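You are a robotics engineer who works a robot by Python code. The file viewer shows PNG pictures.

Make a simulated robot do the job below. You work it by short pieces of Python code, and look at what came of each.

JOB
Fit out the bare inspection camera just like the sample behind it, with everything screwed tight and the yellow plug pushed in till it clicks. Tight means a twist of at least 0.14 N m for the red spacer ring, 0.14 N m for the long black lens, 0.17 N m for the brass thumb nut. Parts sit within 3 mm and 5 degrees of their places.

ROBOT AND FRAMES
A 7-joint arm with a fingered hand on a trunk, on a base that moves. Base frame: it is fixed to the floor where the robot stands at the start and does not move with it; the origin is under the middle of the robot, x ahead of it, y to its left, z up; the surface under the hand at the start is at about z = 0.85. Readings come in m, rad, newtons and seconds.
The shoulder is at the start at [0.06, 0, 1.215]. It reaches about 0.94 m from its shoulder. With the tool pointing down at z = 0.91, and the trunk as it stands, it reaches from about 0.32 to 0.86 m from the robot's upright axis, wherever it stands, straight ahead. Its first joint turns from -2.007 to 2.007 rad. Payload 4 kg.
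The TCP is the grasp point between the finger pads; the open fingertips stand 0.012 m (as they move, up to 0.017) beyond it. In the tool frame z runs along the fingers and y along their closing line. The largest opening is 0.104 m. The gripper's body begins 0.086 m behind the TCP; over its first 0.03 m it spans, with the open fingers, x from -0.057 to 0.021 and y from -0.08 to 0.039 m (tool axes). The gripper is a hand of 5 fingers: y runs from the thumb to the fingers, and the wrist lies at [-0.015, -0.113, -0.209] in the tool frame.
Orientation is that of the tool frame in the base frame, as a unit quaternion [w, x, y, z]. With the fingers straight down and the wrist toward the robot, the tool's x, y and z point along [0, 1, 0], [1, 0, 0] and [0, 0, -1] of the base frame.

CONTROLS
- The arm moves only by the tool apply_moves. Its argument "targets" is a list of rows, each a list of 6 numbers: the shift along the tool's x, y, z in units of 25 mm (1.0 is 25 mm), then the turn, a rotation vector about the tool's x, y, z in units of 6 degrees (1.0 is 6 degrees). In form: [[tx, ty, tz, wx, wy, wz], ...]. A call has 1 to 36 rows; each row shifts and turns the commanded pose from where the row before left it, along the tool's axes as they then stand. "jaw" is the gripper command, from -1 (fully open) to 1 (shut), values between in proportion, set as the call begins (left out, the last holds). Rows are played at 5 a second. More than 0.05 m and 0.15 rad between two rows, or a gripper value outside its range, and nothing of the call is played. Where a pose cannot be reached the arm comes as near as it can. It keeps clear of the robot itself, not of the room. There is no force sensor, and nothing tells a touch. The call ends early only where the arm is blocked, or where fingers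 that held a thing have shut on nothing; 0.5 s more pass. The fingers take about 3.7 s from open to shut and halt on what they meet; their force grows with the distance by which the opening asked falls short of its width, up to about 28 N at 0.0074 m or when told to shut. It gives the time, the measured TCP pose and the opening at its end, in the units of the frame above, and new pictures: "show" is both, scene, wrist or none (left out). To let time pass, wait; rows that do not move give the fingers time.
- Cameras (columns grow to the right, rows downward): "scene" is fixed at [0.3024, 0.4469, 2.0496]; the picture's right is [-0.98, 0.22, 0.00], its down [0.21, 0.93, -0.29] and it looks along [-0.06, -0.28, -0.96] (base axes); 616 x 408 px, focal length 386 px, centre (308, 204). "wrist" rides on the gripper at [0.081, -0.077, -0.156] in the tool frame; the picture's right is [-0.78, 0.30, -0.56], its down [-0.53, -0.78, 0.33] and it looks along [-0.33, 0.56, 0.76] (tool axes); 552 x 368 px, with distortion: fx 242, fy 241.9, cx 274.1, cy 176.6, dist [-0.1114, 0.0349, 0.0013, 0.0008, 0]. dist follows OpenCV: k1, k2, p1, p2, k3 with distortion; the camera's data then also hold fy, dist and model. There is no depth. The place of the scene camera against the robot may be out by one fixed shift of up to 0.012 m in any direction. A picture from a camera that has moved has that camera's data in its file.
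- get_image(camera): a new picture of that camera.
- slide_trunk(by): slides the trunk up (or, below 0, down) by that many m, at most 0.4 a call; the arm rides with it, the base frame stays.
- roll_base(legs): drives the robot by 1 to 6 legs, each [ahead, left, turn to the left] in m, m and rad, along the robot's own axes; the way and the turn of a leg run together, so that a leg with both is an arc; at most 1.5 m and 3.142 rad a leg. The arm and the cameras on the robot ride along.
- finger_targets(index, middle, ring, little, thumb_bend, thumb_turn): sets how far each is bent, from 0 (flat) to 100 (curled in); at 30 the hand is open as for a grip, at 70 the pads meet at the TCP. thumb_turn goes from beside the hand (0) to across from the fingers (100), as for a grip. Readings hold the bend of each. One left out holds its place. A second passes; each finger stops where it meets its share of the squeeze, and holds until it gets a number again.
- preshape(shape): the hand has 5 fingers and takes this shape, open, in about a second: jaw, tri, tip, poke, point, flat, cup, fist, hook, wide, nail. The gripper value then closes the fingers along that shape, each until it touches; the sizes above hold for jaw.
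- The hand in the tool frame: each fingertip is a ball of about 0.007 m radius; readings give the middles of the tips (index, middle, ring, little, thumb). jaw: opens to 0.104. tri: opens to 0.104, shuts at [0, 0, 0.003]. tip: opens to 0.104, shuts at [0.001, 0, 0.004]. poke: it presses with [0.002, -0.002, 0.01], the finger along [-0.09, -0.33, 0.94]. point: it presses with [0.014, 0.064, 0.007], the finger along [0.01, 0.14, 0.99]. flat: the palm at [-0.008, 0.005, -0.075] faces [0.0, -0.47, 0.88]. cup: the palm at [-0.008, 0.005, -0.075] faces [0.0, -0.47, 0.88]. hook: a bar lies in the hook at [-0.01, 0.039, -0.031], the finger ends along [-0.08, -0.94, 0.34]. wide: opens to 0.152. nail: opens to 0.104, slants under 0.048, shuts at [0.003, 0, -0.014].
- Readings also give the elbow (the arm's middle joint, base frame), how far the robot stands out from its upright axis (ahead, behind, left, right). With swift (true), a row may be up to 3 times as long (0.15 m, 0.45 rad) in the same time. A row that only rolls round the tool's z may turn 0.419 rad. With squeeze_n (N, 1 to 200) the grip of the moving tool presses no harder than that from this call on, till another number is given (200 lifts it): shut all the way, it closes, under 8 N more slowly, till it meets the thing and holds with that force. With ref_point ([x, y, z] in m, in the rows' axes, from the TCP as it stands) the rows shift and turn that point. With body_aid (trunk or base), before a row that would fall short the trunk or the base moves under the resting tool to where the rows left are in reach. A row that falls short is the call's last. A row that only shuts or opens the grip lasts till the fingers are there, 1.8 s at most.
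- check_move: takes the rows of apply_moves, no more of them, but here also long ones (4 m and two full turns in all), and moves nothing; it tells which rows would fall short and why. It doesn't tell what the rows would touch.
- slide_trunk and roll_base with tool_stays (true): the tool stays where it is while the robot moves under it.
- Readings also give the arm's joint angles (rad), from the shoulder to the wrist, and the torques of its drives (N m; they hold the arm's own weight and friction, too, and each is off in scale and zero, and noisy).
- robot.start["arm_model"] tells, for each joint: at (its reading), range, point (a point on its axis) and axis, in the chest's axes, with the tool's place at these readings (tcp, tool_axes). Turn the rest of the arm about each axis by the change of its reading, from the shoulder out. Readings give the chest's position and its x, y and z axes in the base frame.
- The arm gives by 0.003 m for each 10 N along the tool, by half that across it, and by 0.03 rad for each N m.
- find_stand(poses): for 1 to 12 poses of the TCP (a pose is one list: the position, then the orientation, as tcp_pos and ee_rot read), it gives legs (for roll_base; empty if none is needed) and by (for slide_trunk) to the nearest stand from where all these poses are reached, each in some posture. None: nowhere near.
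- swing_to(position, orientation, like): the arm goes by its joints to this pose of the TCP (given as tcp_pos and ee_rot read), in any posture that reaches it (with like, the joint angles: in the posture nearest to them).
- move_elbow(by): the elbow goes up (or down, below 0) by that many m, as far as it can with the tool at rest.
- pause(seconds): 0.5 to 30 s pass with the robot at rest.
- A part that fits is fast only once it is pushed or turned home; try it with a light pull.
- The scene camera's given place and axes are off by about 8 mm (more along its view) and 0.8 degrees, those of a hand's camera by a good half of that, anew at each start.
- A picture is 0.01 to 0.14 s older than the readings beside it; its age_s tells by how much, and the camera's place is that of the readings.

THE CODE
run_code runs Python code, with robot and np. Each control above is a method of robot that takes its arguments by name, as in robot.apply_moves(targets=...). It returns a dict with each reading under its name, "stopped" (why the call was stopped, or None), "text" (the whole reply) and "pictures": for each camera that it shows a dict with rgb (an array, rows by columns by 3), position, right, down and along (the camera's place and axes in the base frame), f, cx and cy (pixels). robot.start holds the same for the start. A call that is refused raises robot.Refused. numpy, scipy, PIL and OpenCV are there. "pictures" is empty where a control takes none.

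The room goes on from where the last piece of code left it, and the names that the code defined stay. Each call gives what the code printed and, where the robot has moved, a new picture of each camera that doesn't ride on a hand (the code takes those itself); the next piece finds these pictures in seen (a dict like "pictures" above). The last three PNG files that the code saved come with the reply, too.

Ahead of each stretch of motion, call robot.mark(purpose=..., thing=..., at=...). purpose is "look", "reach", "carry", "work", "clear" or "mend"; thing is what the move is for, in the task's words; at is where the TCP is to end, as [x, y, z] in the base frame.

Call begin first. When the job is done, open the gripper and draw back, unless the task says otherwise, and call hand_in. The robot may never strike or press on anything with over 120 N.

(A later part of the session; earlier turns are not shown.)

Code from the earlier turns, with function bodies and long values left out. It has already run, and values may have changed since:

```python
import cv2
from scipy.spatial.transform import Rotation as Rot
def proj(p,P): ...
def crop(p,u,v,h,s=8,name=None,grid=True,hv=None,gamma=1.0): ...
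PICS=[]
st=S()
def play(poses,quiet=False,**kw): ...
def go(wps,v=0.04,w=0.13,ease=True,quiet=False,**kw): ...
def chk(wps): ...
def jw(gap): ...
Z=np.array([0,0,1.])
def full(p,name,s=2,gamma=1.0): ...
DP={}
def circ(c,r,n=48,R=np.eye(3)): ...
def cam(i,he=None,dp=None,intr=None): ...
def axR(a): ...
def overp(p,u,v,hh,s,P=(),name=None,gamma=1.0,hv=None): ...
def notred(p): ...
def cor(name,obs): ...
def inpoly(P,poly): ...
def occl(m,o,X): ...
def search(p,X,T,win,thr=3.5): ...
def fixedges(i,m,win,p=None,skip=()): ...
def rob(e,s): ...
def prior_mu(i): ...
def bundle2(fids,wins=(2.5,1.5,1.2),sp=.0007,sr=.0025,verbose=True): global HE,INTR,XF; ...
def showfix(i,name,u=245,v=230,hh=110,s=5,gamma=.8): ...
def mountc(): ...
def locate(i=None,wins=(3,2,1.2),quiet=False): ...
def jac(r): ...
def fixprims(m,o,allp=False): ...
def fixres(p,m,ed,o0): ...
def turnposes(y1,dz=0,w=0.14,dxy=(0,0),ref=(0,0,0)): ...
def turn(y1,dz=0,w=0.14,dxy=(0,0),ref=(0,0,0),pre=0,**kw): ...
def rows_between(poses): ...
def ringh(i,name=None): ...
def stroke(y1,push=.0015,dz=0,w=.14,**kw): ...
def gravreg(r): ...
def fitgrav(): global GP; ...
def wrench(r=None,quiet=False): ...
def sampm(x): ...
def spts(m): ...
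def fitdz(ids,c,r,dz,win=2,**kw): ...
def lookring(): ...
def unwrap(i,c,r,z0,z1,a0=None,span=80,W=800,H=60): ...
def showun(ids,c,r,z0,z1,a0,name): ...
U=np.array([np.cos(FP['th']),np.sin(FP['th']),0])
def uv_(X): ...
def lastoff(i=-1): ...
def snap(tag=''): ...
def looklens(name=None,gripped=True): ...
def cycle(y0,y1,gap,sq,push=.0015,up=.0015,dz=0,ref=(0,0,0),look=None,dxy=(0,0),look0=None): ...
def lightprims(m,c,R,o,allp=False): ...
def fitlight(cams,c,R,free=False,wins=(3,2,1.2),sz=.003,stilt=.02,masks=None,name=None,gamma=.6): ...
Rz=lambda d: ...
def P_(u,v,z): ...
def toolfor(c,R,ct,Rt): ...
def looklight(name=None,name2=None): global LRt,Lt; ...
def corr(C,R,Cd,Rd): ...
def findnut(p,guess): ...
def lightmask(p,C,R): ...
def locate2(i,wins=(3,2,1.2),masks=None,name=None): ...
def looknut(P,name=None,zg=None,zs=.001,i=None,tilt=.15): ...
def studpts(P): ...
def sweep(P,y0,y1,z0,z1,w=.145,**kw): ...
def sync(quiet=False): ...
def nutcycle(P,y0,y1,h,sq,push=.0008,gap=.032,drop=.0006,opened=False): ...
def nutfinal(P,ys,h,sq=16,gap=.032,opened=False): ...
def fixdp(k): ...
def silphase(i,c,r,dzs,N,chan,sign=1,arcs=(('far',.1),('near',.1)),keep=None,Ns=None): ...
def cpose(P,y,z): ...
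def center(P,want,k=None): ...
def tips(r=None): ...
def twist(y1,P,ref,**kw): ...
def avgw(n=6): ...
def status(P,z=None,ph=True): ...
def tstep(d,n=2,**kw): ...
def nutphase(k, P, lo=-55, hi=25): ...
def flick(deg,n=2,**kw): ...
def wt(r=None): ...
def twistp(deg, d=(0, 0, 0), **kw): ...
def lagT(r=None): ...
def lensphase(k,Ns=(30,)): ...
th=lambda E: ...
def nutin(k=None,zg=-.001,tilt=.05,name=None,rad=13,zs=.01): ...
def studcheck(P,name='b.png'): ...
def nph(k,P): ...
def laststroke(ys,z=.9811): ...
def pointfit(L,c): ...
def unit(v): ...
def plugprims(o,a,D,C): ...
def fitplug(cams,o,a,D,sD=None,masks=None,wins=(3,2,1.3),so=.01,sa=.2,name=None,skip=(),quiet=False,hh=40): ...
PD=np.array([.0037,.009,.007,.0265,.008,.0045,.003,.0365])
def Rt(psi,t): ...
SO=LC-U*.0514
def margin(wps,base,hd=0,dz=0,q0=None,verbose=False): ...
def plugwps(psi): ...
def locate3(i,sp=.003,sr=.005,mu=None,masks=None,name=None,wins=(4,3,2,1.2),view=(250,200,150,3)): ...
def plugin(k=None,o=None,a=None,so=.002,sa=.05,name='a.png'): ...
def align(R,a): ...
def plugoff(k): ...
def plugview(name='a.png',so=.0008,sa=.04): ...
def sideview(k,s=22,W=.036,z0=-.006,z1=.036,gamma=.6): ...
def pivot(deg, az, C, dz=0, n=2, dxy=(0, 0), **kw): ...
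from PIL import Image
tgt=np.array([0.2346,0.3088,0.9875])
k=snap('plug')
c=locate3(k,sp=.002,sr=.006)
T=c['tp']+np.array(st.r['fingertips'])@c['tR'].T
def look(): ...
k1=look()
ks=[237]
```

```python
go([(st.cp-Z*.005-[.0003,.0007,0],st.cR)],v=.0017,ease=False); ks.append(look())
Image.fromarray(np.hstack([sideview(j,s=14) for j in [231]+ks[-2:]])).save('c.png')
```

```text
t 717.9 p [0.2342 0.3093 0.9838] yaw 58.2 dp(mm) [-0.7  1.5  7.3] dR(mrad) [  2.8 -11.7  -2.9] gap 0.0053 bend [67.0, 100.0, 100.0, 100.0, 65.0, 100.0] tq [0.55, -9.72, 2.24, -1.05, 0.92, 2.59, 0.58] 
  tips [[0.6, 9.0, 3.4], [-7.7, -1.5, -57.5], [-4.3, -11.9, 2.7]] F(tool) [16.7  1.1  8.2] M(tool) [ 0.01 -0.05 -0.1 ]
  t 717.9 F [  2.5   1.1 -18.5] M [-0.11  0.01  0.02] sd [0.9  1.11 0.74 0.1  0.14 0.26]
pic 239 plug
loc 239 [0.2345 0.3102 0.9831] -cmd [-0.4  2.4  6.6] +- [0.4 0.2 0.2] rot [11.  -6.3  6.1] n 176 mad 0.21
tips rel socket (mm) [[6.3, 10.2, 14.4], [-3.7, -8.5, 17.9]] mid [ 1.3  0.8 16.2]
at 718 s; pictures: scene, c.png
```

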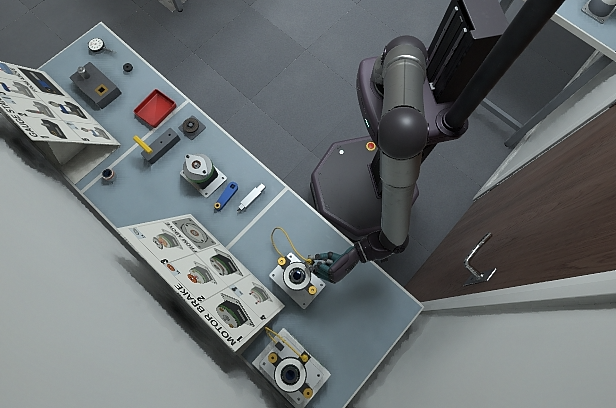

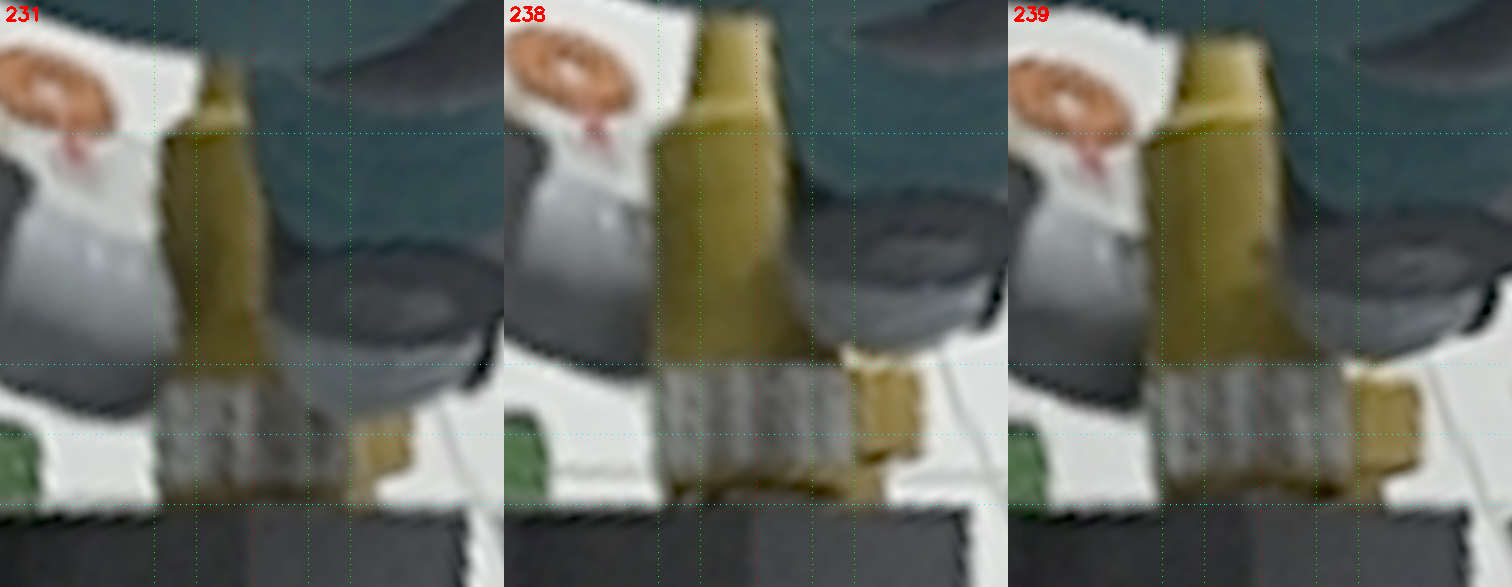

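```python
go([(st.cp-Z*.004-[.0016,.0018,0],st.cR)],v=.0017,ease=False); ks.append(look())
Image.fromarray(np.hstack([sideview(j,s=14) for j in [231]+ks[-2:]])).save('c.png')
```

```text
t 718.9 p [0.2336 0.3101 0.9806] yaw 58.4 dp(mm) [0.3 4.1 8.1] dR(mrad) [  4.9 -12.4   0.8] gap 0.005 bend [66.0, 100.0, 100.0, 100.0, 66.0, 100.0] tq [1.09, -9.33, 2.21, 0.82, 1.55, 2.53, 0.49] 
  tips [[1.4, 9.9, 3.2], [-7.7, -1.5, -57.5], [-7.5, -10.8, 1.0]] F(tool) [16.1 -3.2  8.6] M(tool) [-0.22  0.04 -0.19]
  t 718.9 F [  0.7  -2.9 -18.3] M [-0.07  0.07  0.28] sd [0.9  1.11 0.74 0.1  0.14 0.26]
pic 240 plug
loc 240 [0.2337 0.3102 0.9802] -cmd [0.4 4.2 7.7] +- [0.5 0.3 0.2] rot [13.2 -8.1  5.9] n 155 mad 0.23
tips rel socket (mm) [[5.5, 11.3, 11.0], [-4.4, -7.6, 18.6]] mid [ 0.6  1.9 14.8]
at 719 s; pictures: scene, c.png
```

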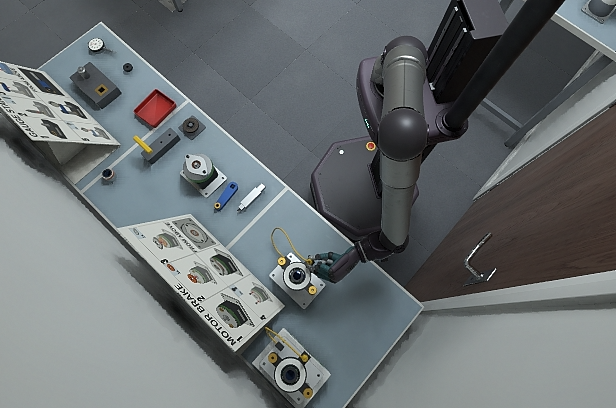

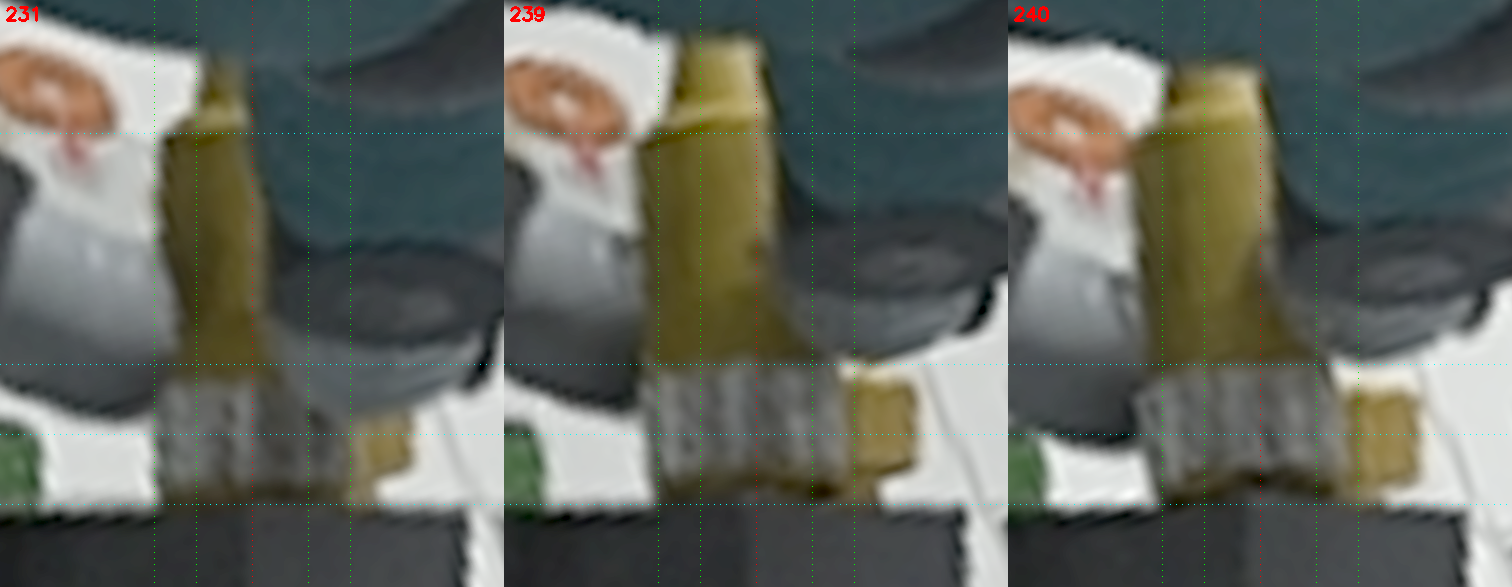

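```python
robot.mark(purpose="work",thing="yellow plug",at=[0.2335,0.3088,0.986])
go([(np.array([0.2343,0.3086,0.9815]),st.cR)],v=.003,ease=False,jaw=1,squeeze_n=7); ks.append(look())
go([(np.array([0.2343,0.3086,0.9855]),st.cR)],v=.0015,ease=False); ks.append(look())
Image.fromarray(np.hstack([sideview(j,s=14) for j in [231]+ks[-2:]])).save('c.png')
```

```text
t 720.3 p [0.2337 0.3098 0.9826] yaw 58.3 dp(mm) [-0.6  1.2  1.1] dR(mrad) [ 1.7 -1.1 -0.4] gap 0.0074 bend [67.0, 100.0, 100.0, 100.0, 65.0, 100.0] tq [1.09, -17.2, 0.7, -3.23, -0.18, -0.33, 0.22] 
  tips [[0.7, 9.3, 4.2], [-7.7, -1.5, -57.5], [-3.0, -13.6, 3.6]] F(tool) [3.3 0.6 3.6] M(tool) [-0.06  0.02 -0.07]
  t 720.3 F [ 2.2 -0.4 -4.3] M [-0.02  0.04  0.08] sd [0.9  1.1  0.75 0.1  0.14 0.25]
pic 241 plug
loc 241 [0.2341 0.3099 0.983 ] -cmd [-0.2  1.3  1.5] +- [0.4 0.2 0.2] rot [7.8 4.  9.1] n 179 mad 0.17
tips rel socket (mm) [[6.6, 9.9, 13.9], [-4.6, -10.3, 16.2]] mid [ 1.  -0.2 15.1]
t 721.5 p [0.2339 0.3096 0.9854] yaw 58.4 dp(mm) [-0.4  1.  -0.1] dR(mrad) [-2.9  3.1  0.8] gap 0.0066 bend [67.0, 100.0, 100.0, 100.0, 65.0, 100.0] tq [0.42, -20.8, 0.11, -4.65, -0.94, -1.85, 0.03] 
  tips [[0.7, 9.3, 4.2], [-7.7, -1.5, -57.5], [-0.7, -14.6, 3.8]] F(tool) [-3.5  0.3 -0.1] M(tool) [-0.13 -0.01 -0.02]
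  t 721.5 F [ 1.1 -0.5  3.3] M [ 0.02 -0.03  0.13] sd [0.9  1.1  0.75 0.1  0.14 0.25]
pic 242 plug
loc 242 [0.2331 0.3092 0.9852] -cmd [-1.2  0.6 -0.3] +- [0.3 0.2 0.1] rot [ 9.3  1.9 12.2] n 213 mad 0.16
tips rel socket (mm) [[5.6, 9.2, 16.1], [-6.6, -11.4, 16.1]] mid [-0.5 -1.1 16.1]
at 722 s; pictures: scene, c.png
```

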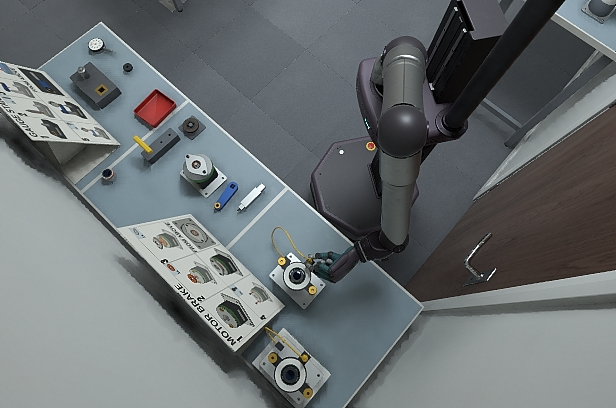

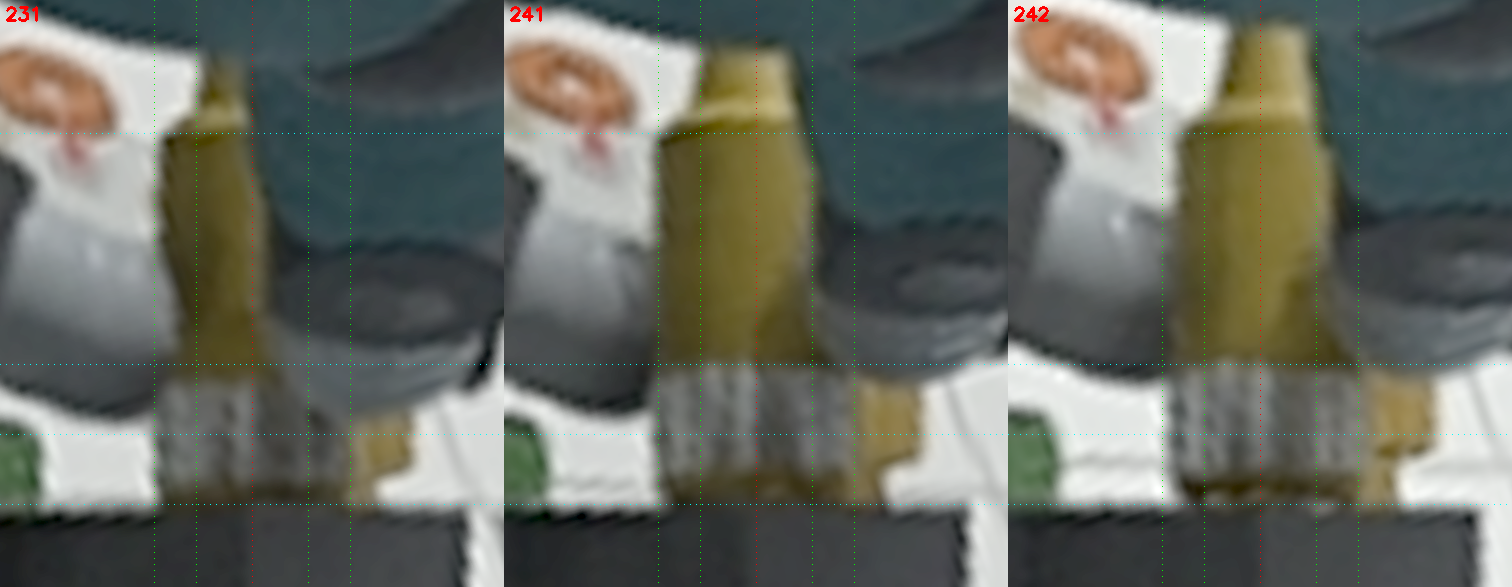

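```python
go([(np.array([0.2341,0.3092,0.9885]),st.cR)],v=.0012,ease=False); ks.append(look())
Image.fromarray(np.hstack([sideview(j,s=14) for j in [231]+ks[-2:]])).save('c.png')
```

```text
t 723.3 p [0.2347 0.3089 0.9866] yaw 58.4 dp(mm) [ 0.6 -0.3 -1.9] dR(mrad) [-1.3  2.6  1.9] gap 0.0085 bend [67.0, 100.0, 100.0, 100.0, 65.0, 100.0] tq [0.08, -23.45, 0.09, -5.3, -1.16, -2.95, -0.2] 
  tips [[2.0, 10.2, 4.0], [-7.7, -1.5, -57.5], [-0.7, -14.6, 3.8]] F(tool) [-8.6 -1.2 -3.3] M(tool) [-0.07 -0.02 -0.08]
  t 723.3 F [-0.7 -1.6  9.2] M [-0.05 -0.    0.1 ] sd [0.9  1.1  0.75 0.1  0.14 0.25]
pic 243 plug
loc 243 [0.2328 0.3086 0.9871] -cmd [-1.3 -0.6 -1.4] +- [0.4 0.2 0.1] rot [11.1 -1.7 13.1] n 231 mad 0.21
tips rel socket (mm) [[5.2, 9.8, 16.9], [-6.9, -12.0, 18.0]] mid [-0.8 -1.1 17.4]
at 723 s; pictures: scene, c.png
```

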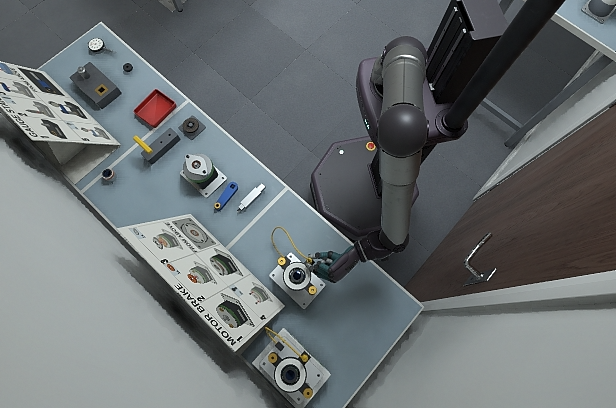

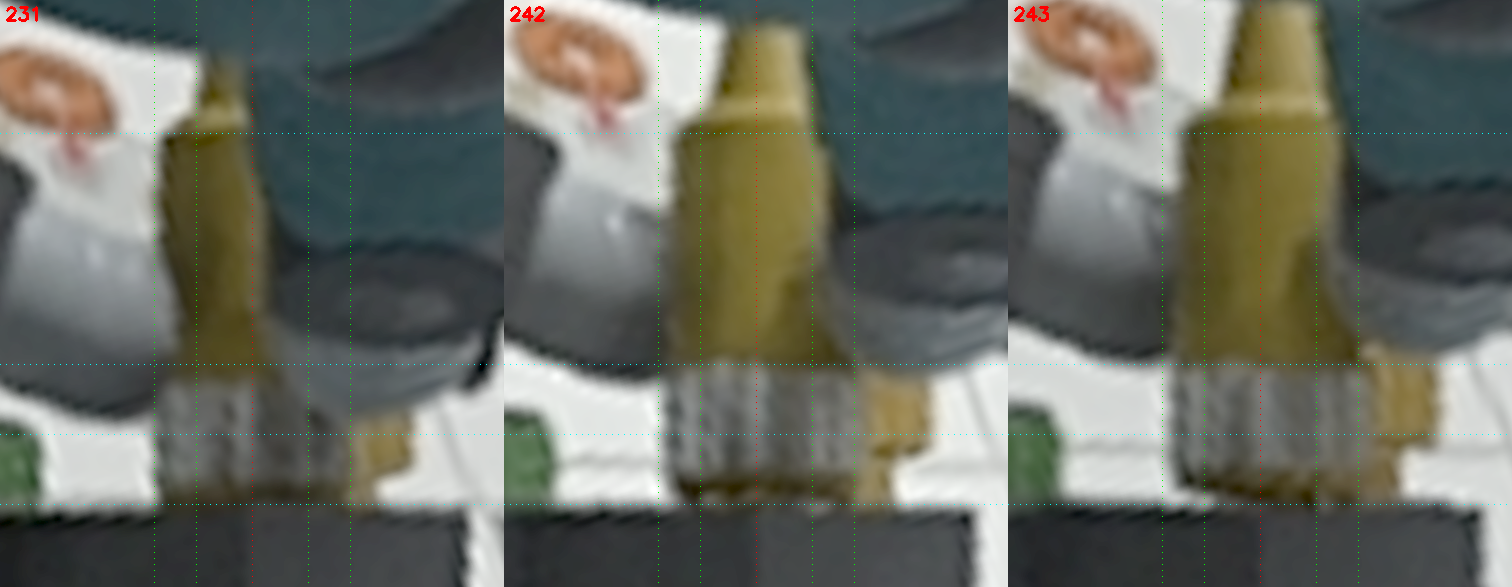

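```python
go([(np.array([0.2335,0.3092,0.9835]),st.cR)],v=.002,ease=False); ks.append(look())
Image.fromarray(np.hstack([sideview(j,s=14) for j in [231,241]+ks[-1:]])).save('c.png')
```

```text
t 725.1 p [0.2343 0.3099 0.9833] yaw 58.4 dp(mm) [ 0.8  0.7 -0.2] dR(mrad) [ 0.2 -2.4  1.4] gap 0.0075 bend [66.0, 100.0, 100.0, 100.0, 66.0, 100.0] tq [-0.53, -16.91, 1.59, -3.24, -0.06, -0.43, 0.09] 
  tips [[0.9, 10.4, 4.0], [-7.7, -1.5, -57.5], [-3.5, -13.6, 2.8]] F(tool) [ 3.1 -1.3  0.4] M(tool) [ 0.04 -0.1  -0.13]
  t 725.1 F [-1.2 -0.6 -3.1] M [-0.17 -0.02  0.  ] sd [0.89 1.1  0.75 0.1  0.14 0.25]
pic 244 plug
loc 244 [0.2332 0.3099 0.9833] -cmd [-0.3  0.7 -0.2] +- [0.4 0.2 0.2] rot [9.2 2.6 7.9] n 176 mad 0.17
tips rel socket (mm) [[6.0, 10.9, 14.2], [-6.1, -10.1, 17.3]] mid [-0.   0.4 15.7]
at 725 s; pictures: scene, c.png
```

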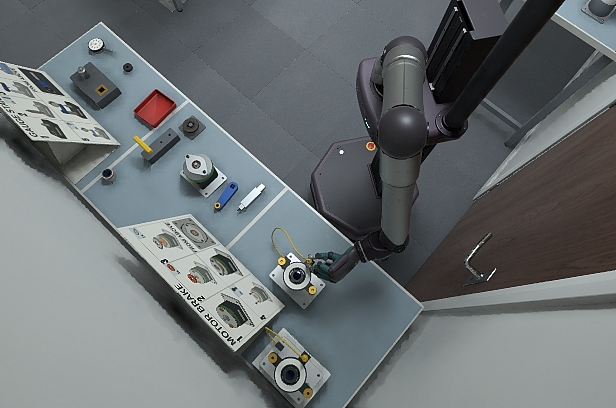

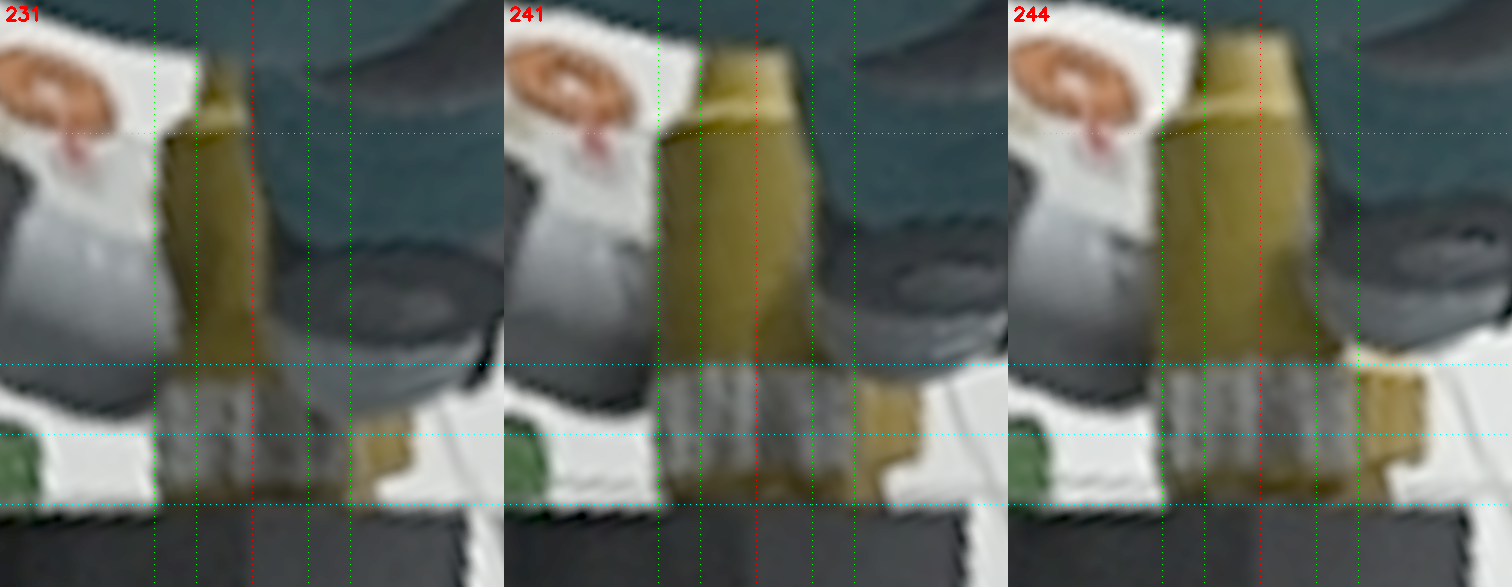

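```python
robot.mark(purpose="clear",thing="yellow plug",at=[0.2332,0.3092,0.984])
play([(np.array([0.2333,0.3088,0.9838]),st.cR)]*4,jaw=jw(.028))
ks.append(look())
Image.fromarray(np.hstack([sideview(j,s=14) for j in [236,244]+ks[-1:]])).save('c.png')
full(PICS[ks[-1]],'b.png')
```

```text
t 726.8 p [0.2319 0.3094 0.982 ] yaw 58.4 dp(mm) [-1.4  0.6 -1.8] dR(mrad) [-2.  -0.1  1.6] gap 0.0297 bend [58.0, 93.0, 95.0, 96.0, 58.0, 100.0] tq [-0.12, -19.39, 0.91, -3.83, -0.57, -1.2, 0.06] 
  tips [[-0.1, 20.7, 3.9], [-8.3, -2.6, -48.5], [-0.3, -21.5, 3.2]] F(tool) [-0.8 -0.7 -0.2] M(tool) [-0.11 -0.01 -0.08]
  t 726.8 F [-0.3 -0.7  0.8] M [-0.04  0.    0.13] sd [0.89 1.1  0.75 0.1  0.14 0.25]
pic 245 plug
loc 245 [0.233  0.3102 0.9822] -cmd [-0.3  1.4 -1.6] +- [0.4 0.2 0.2] rot [7.5 4.  7.6] n 159 mad 0.19
tips rel socket (mm) [[11.4, 19.8, 14.6], [-11.0, -15.9, 12.6]] mid [ 0.2  2.  13.6]
at 727 s; pictures: scene, c.png, b.png
```

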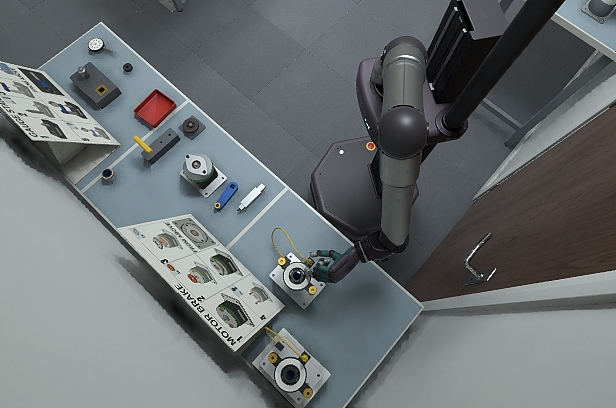

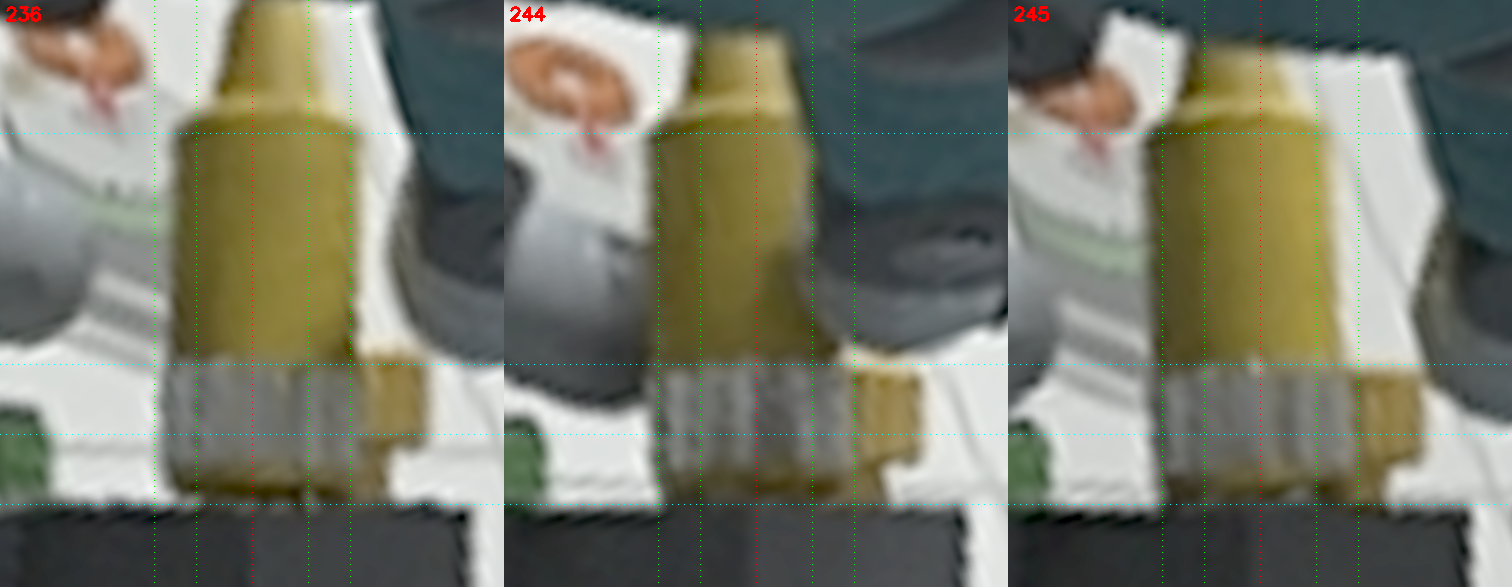

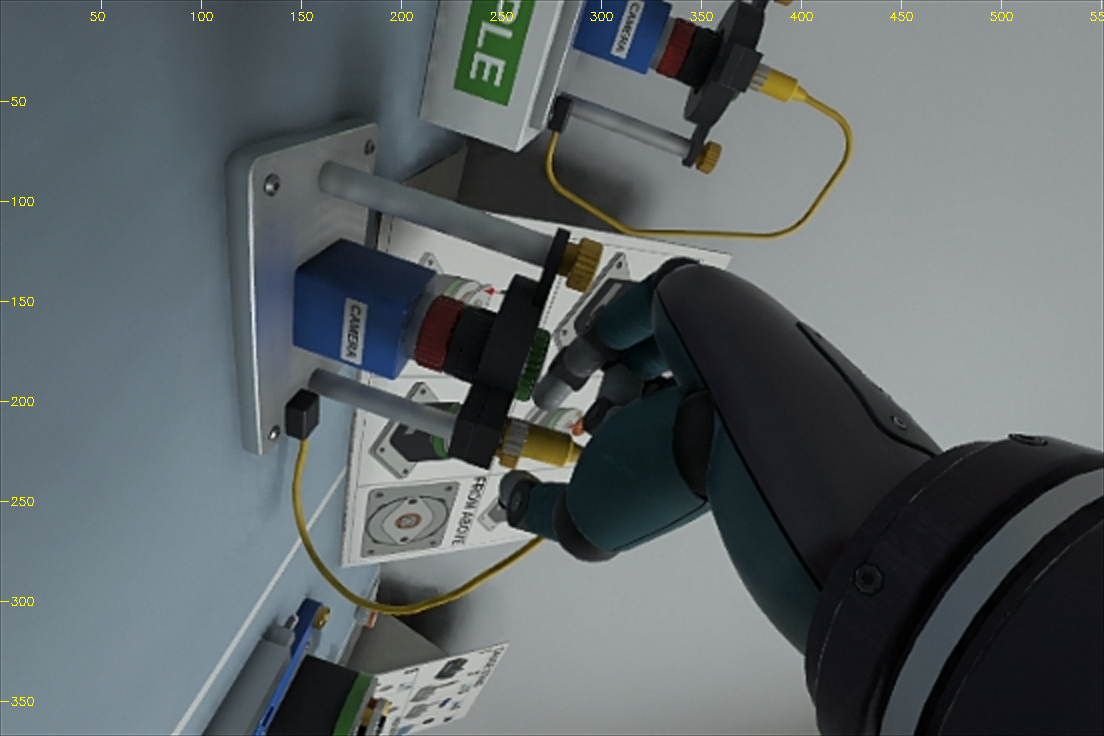

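```python
def avgimg(camname,n=12):
    ims=[]
    for i in range(n):
        r=robot.get_image(camera=camname); p=r['pictures'][camname] if 'pictures' in r else r
        ims.append(p['rgb'].astype(float))
    return p,np.mean(ims,0),np.std(ims,0).mean()
pw,aw,sw=avgimg('wrist'); ps,as_,ss=avgimg('scene'); print(sw,ss)
PICS[245]['rgb']=aw.round().astype(np.uint8)
uv=proj(ps,SO[None])[0]; print(uv)
Image.fromarray(np.hstack([sideview(245,s=20)[:800],crop(as_.round().astype(np.uint8),305,262,25,16,gamma=.8)])).save('c.png')
print(cam(245)['position'], PD)
```

```text
3.3607983221845648 0.7161731387378917
[320.2332 263.0374]
[0.0418 0.3338 0.9648] [0.0037 0.009  0.007  0.0265 0.008  0.0045 0.003  0.0365]
at 727 s; pictures: c.png
```

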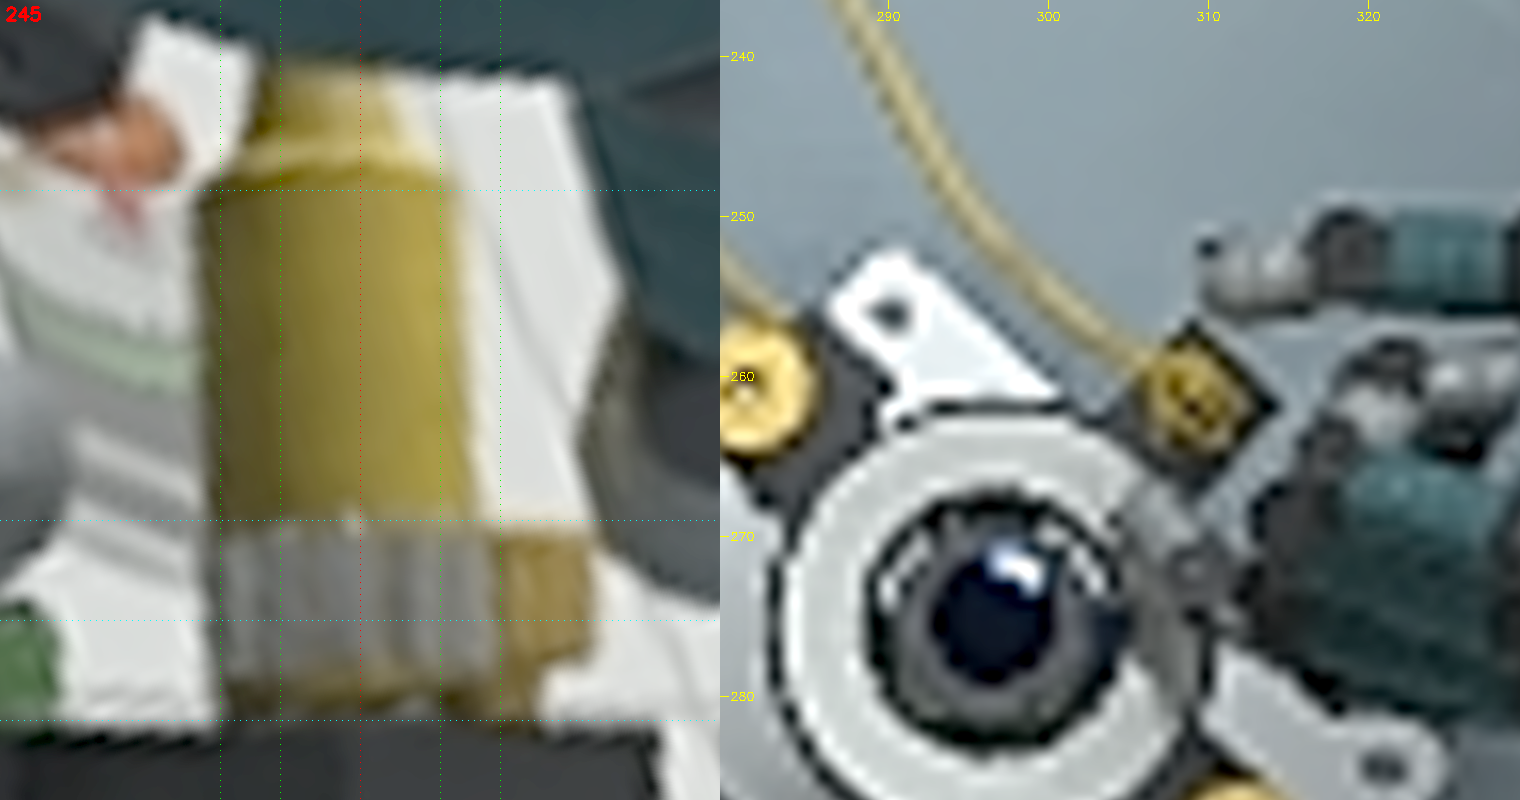

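```python
d148=np.array([np.cos(np.radians(148.4)),np.sin(np.radians(148.4)),0])
ax=np.cross(Z,d148)
def tiltup(R,deg):
    Q=Rot.from_rotvec(ax*np.radians(deg)).as_matrix()@R
    return Q
for s in (1,-1): print(s,tiltup(st.cR,20*s)[:,2])
R1=tiltup(st.cR,-5); R2=tiltup(st.cR,-22)
W=[(st.cp+d148*.035+Z*.015,R1),(st.cp+d148*.05-U*.02+Z*.075,R2)]
print(W[-1][0],R2[:,2]); chk(W)
```

```text
1 [ 0.8607 -0.508  -0.0342]
-1 [ 0.6429 -0.374  -0.6685]
[0.1744 0.3234 1.0588] [ 0.6226 -0.3615 -0.694 ]
every row is in reach
fingertips at the last pose, as now bent (base frame): [[0.189, 0.34, 1.057], [0.149, 0.335, 1.098], [0.15, 0.328, 1.115], [0.152, 0.325, 1.127], [0.166, 0.304, 1.056]]
at 727 s; pictures: scene
```

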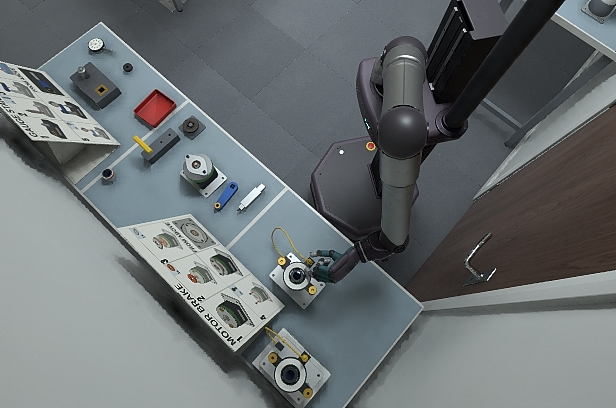

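```python
robot.mark(purpose="clear",thing="yellow plug",at=W[-1][0].tolist())
go(W,v=.014,w=.08)
k=snap('out'); c=locate3(k,sp=.003,sr=.008)
pw,aw,sw=avgimg('wrist',10); PICS[k]['rgb']=aw.round().astype(np.uint8); c=locate3(k,sp=.003,sr=.008,mu=DP[k],name='a.png')
full(PICS[k],'b.png')
o,a,D=fitplug([cam(245),cam(k)],SO+Z*.0012,np.array([0,.04,1.])/np.hypot(.04,1),PD,sD=.0005,so=.002,sa=.1,name='c.png',skip=('pin1','pin-1','tip','front'),hh=30)
print('lean deg',np.degrees(np.arccos(a[2])),(o-SO)*1e3)
```

```text
t 729.3 p [0.1743 0.3238 1.0568] yaw 57.4 dp(mm) [-0.1  0.4 -2. ] dR(mrad) [-0.7  2.5  3.5] gap 0.0297 bend [58.0, 93.0, 95.0, 96.0, 58.0, 100.0] tq [0.5, -16.95, 2.18, -4.9, -0.68, -0.69, 0.11] 
pic 246 out
loc 246 [0.1749 0.3228 1.0576] -cmd [ 0.5 -0.6 -1.2] +- [0.6 0.4 0.3] rot [6.1 3.1 7.5] n 234 mad 0.17
loc 246 [0.1748 0.3226 1.0576] -cmd [ 0.4 -0.8 -1.2] +- [0.6 0.4 0.3] rot [6.8 2.7 8.1] n 227 mad 0.16
plug o [0.2353 0.3066 0.968 ] +- [0.9 0.3 0.2] a [0.051 0.04  0.998] +- [0.041 0.023] D [ 3.7  9.   6.8 26.1  8.3  4.6  3.  36.5] mad 0.25 71
lean deg 3.700702924405363 [-0.1243  0.3987  0.5878]
at 729 s; pictures: scene, a.png, b.png, c.png
```

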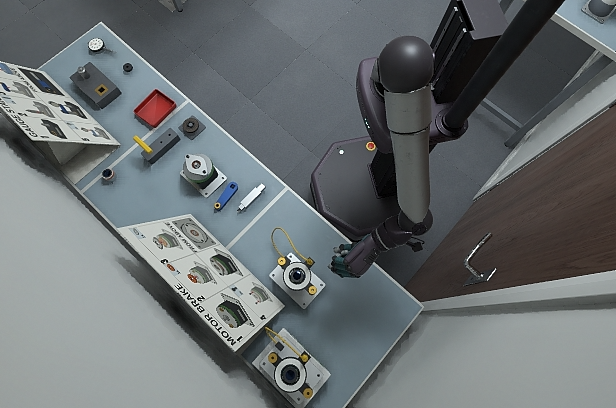

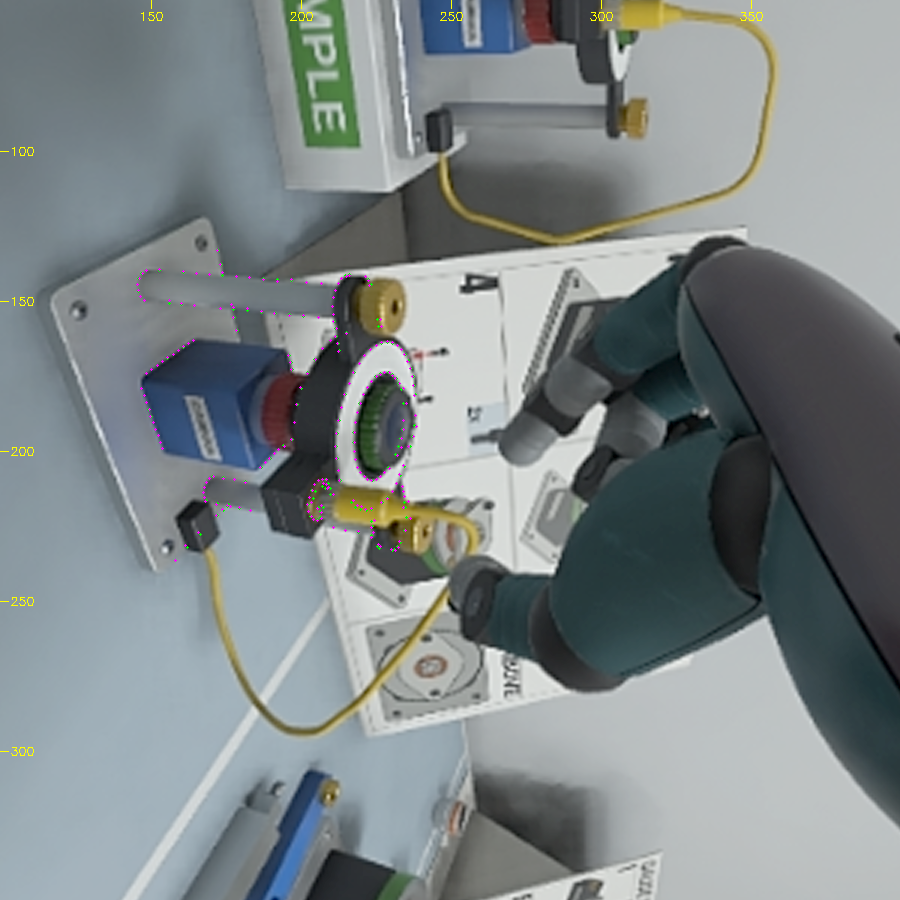

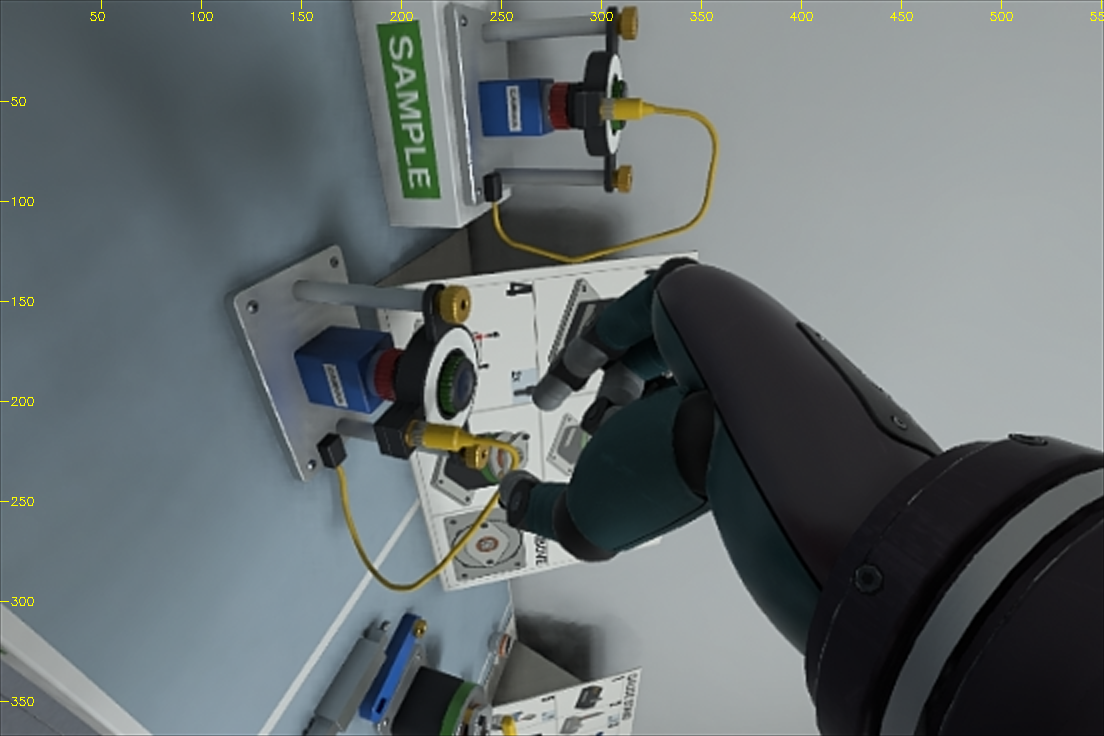

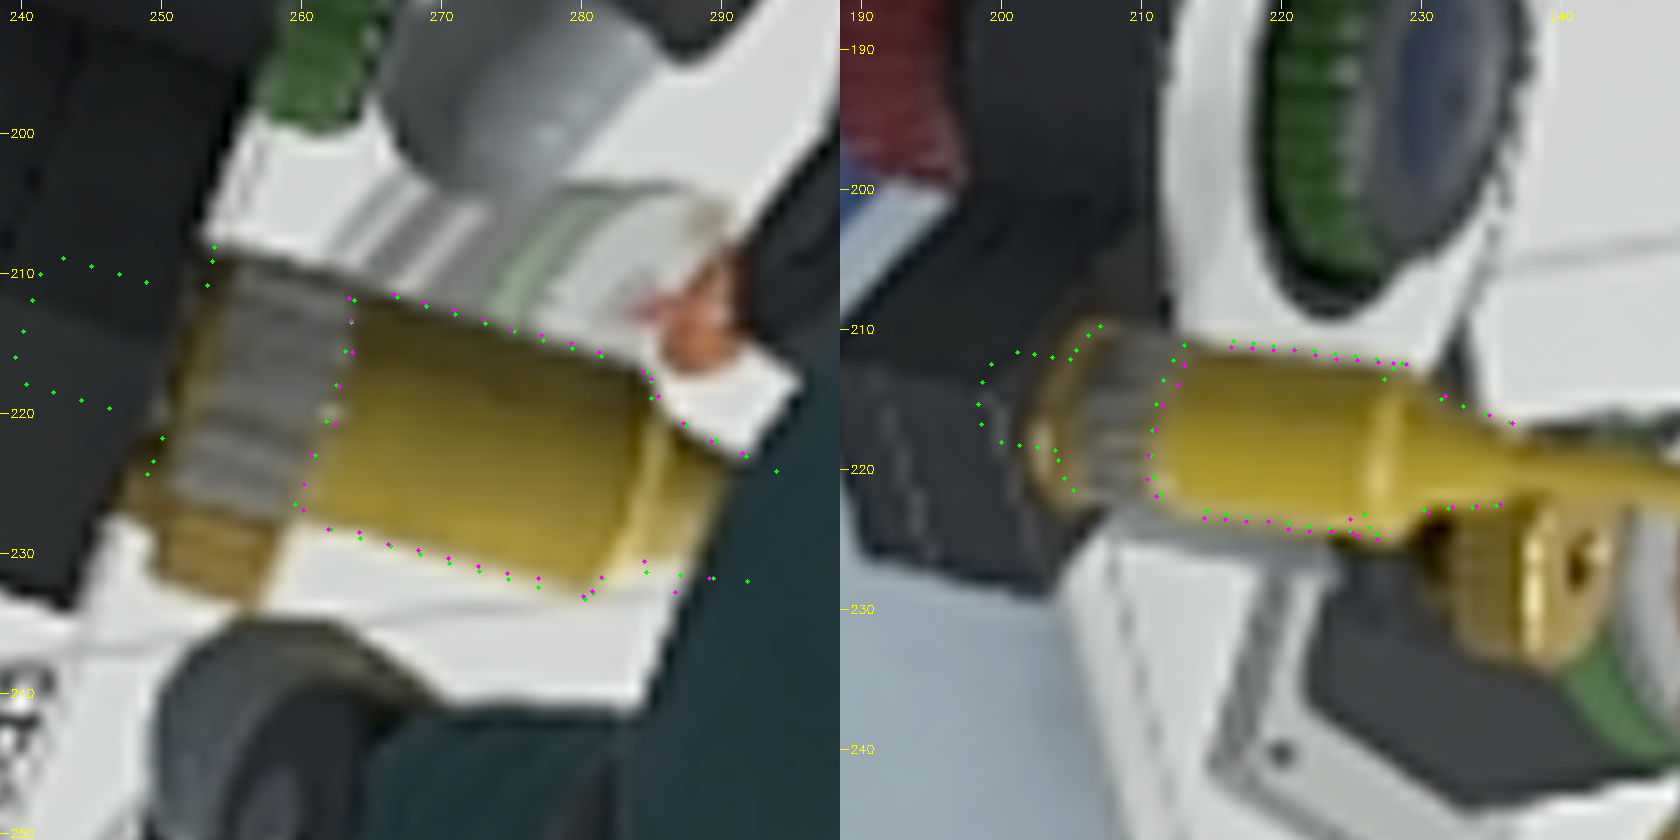

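```python
def prims2(o,a,D,C):
    out=plugprims(o,a,D,C); rp,lp,rb,lb,lc,r1,r2,lt=D
    for n in ('pin1','pin-1','tip','front'): out.pop(n)
    return out
def rect(k,s=22,W=.03,z0=-.010,z1=.040):
    return sideview(k,s=s,W=W,z0=z0,z1=z1,gamma=.8)
def draw(k,o,a,D,s=18,W=.03,z0=-.010,z1=.042):
    c=cam(k); v=unit((SO-c['position'])*[1,1,0]); w=np.cross(Z,v); n=int(W*1e3*s); m=int((z1-z0)*1e3*s); A,B=np.meshgrid(np.linspace(W/2,-W/2,n),np.linspace(z1,z0,m))
    uv=proj(c,SO+A.reshape(-1,1)*w+B.reshape(-1,1)*Z).reshape(m,n,2).astype(np.float32); im=cv2.remap(c['rgb'],uv[...,0],uv[...,1],cv2.INTER_CUBIC); im=(255*(im/255.)**.75).astype(np.uint8)
    e1=unit(np.cross(a,v)); e2=np.cross(a,e1); t=np.linspace(0,2*np.pi,36,endpoint=False)
    X=[o+a*h+r*(np.outer(np.cos(t),e1)+np.outer(np.sin(t),e2)) for h,r in ((D[4],D[2]),(D[3],D[2]),(D[7],D[6]))]+[circ(SO,.0078,36)]
    for j,x in enumerate(X):
        d=x-c['position']; P=c['position']+d*(((SO-c['position'])@v)/(d@v))[:,None]
        for p in P: cv2.circle(im,(int(n/2-(p-SO)@w*1e3*s),int((z1-(p-SO)[2])*1e3*s)),1,(255,0,255) if j<3 else (0,255,255),-1)
    return im
Image.fromarray(np.hstack([draw(245,o,a,D),draw(246,o,a,D),draw(246,SO+Z*.0006,Z,D)])).save('c.png')
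ps,as_,ss=avgimg('scene',6); SC=as_.round().astype(np.uint8)
Image.fromarray(np.hstack([crop(SC,298,272,28,14,gamma=.9),crop(SC,292,372,28,14,gamma=.9)])).save('a.png')
print(cam(246)['position'])
```

```text
[-0.0111  0.3425  1.107 ]
at 729 s; pictures: c.png, a.png
```

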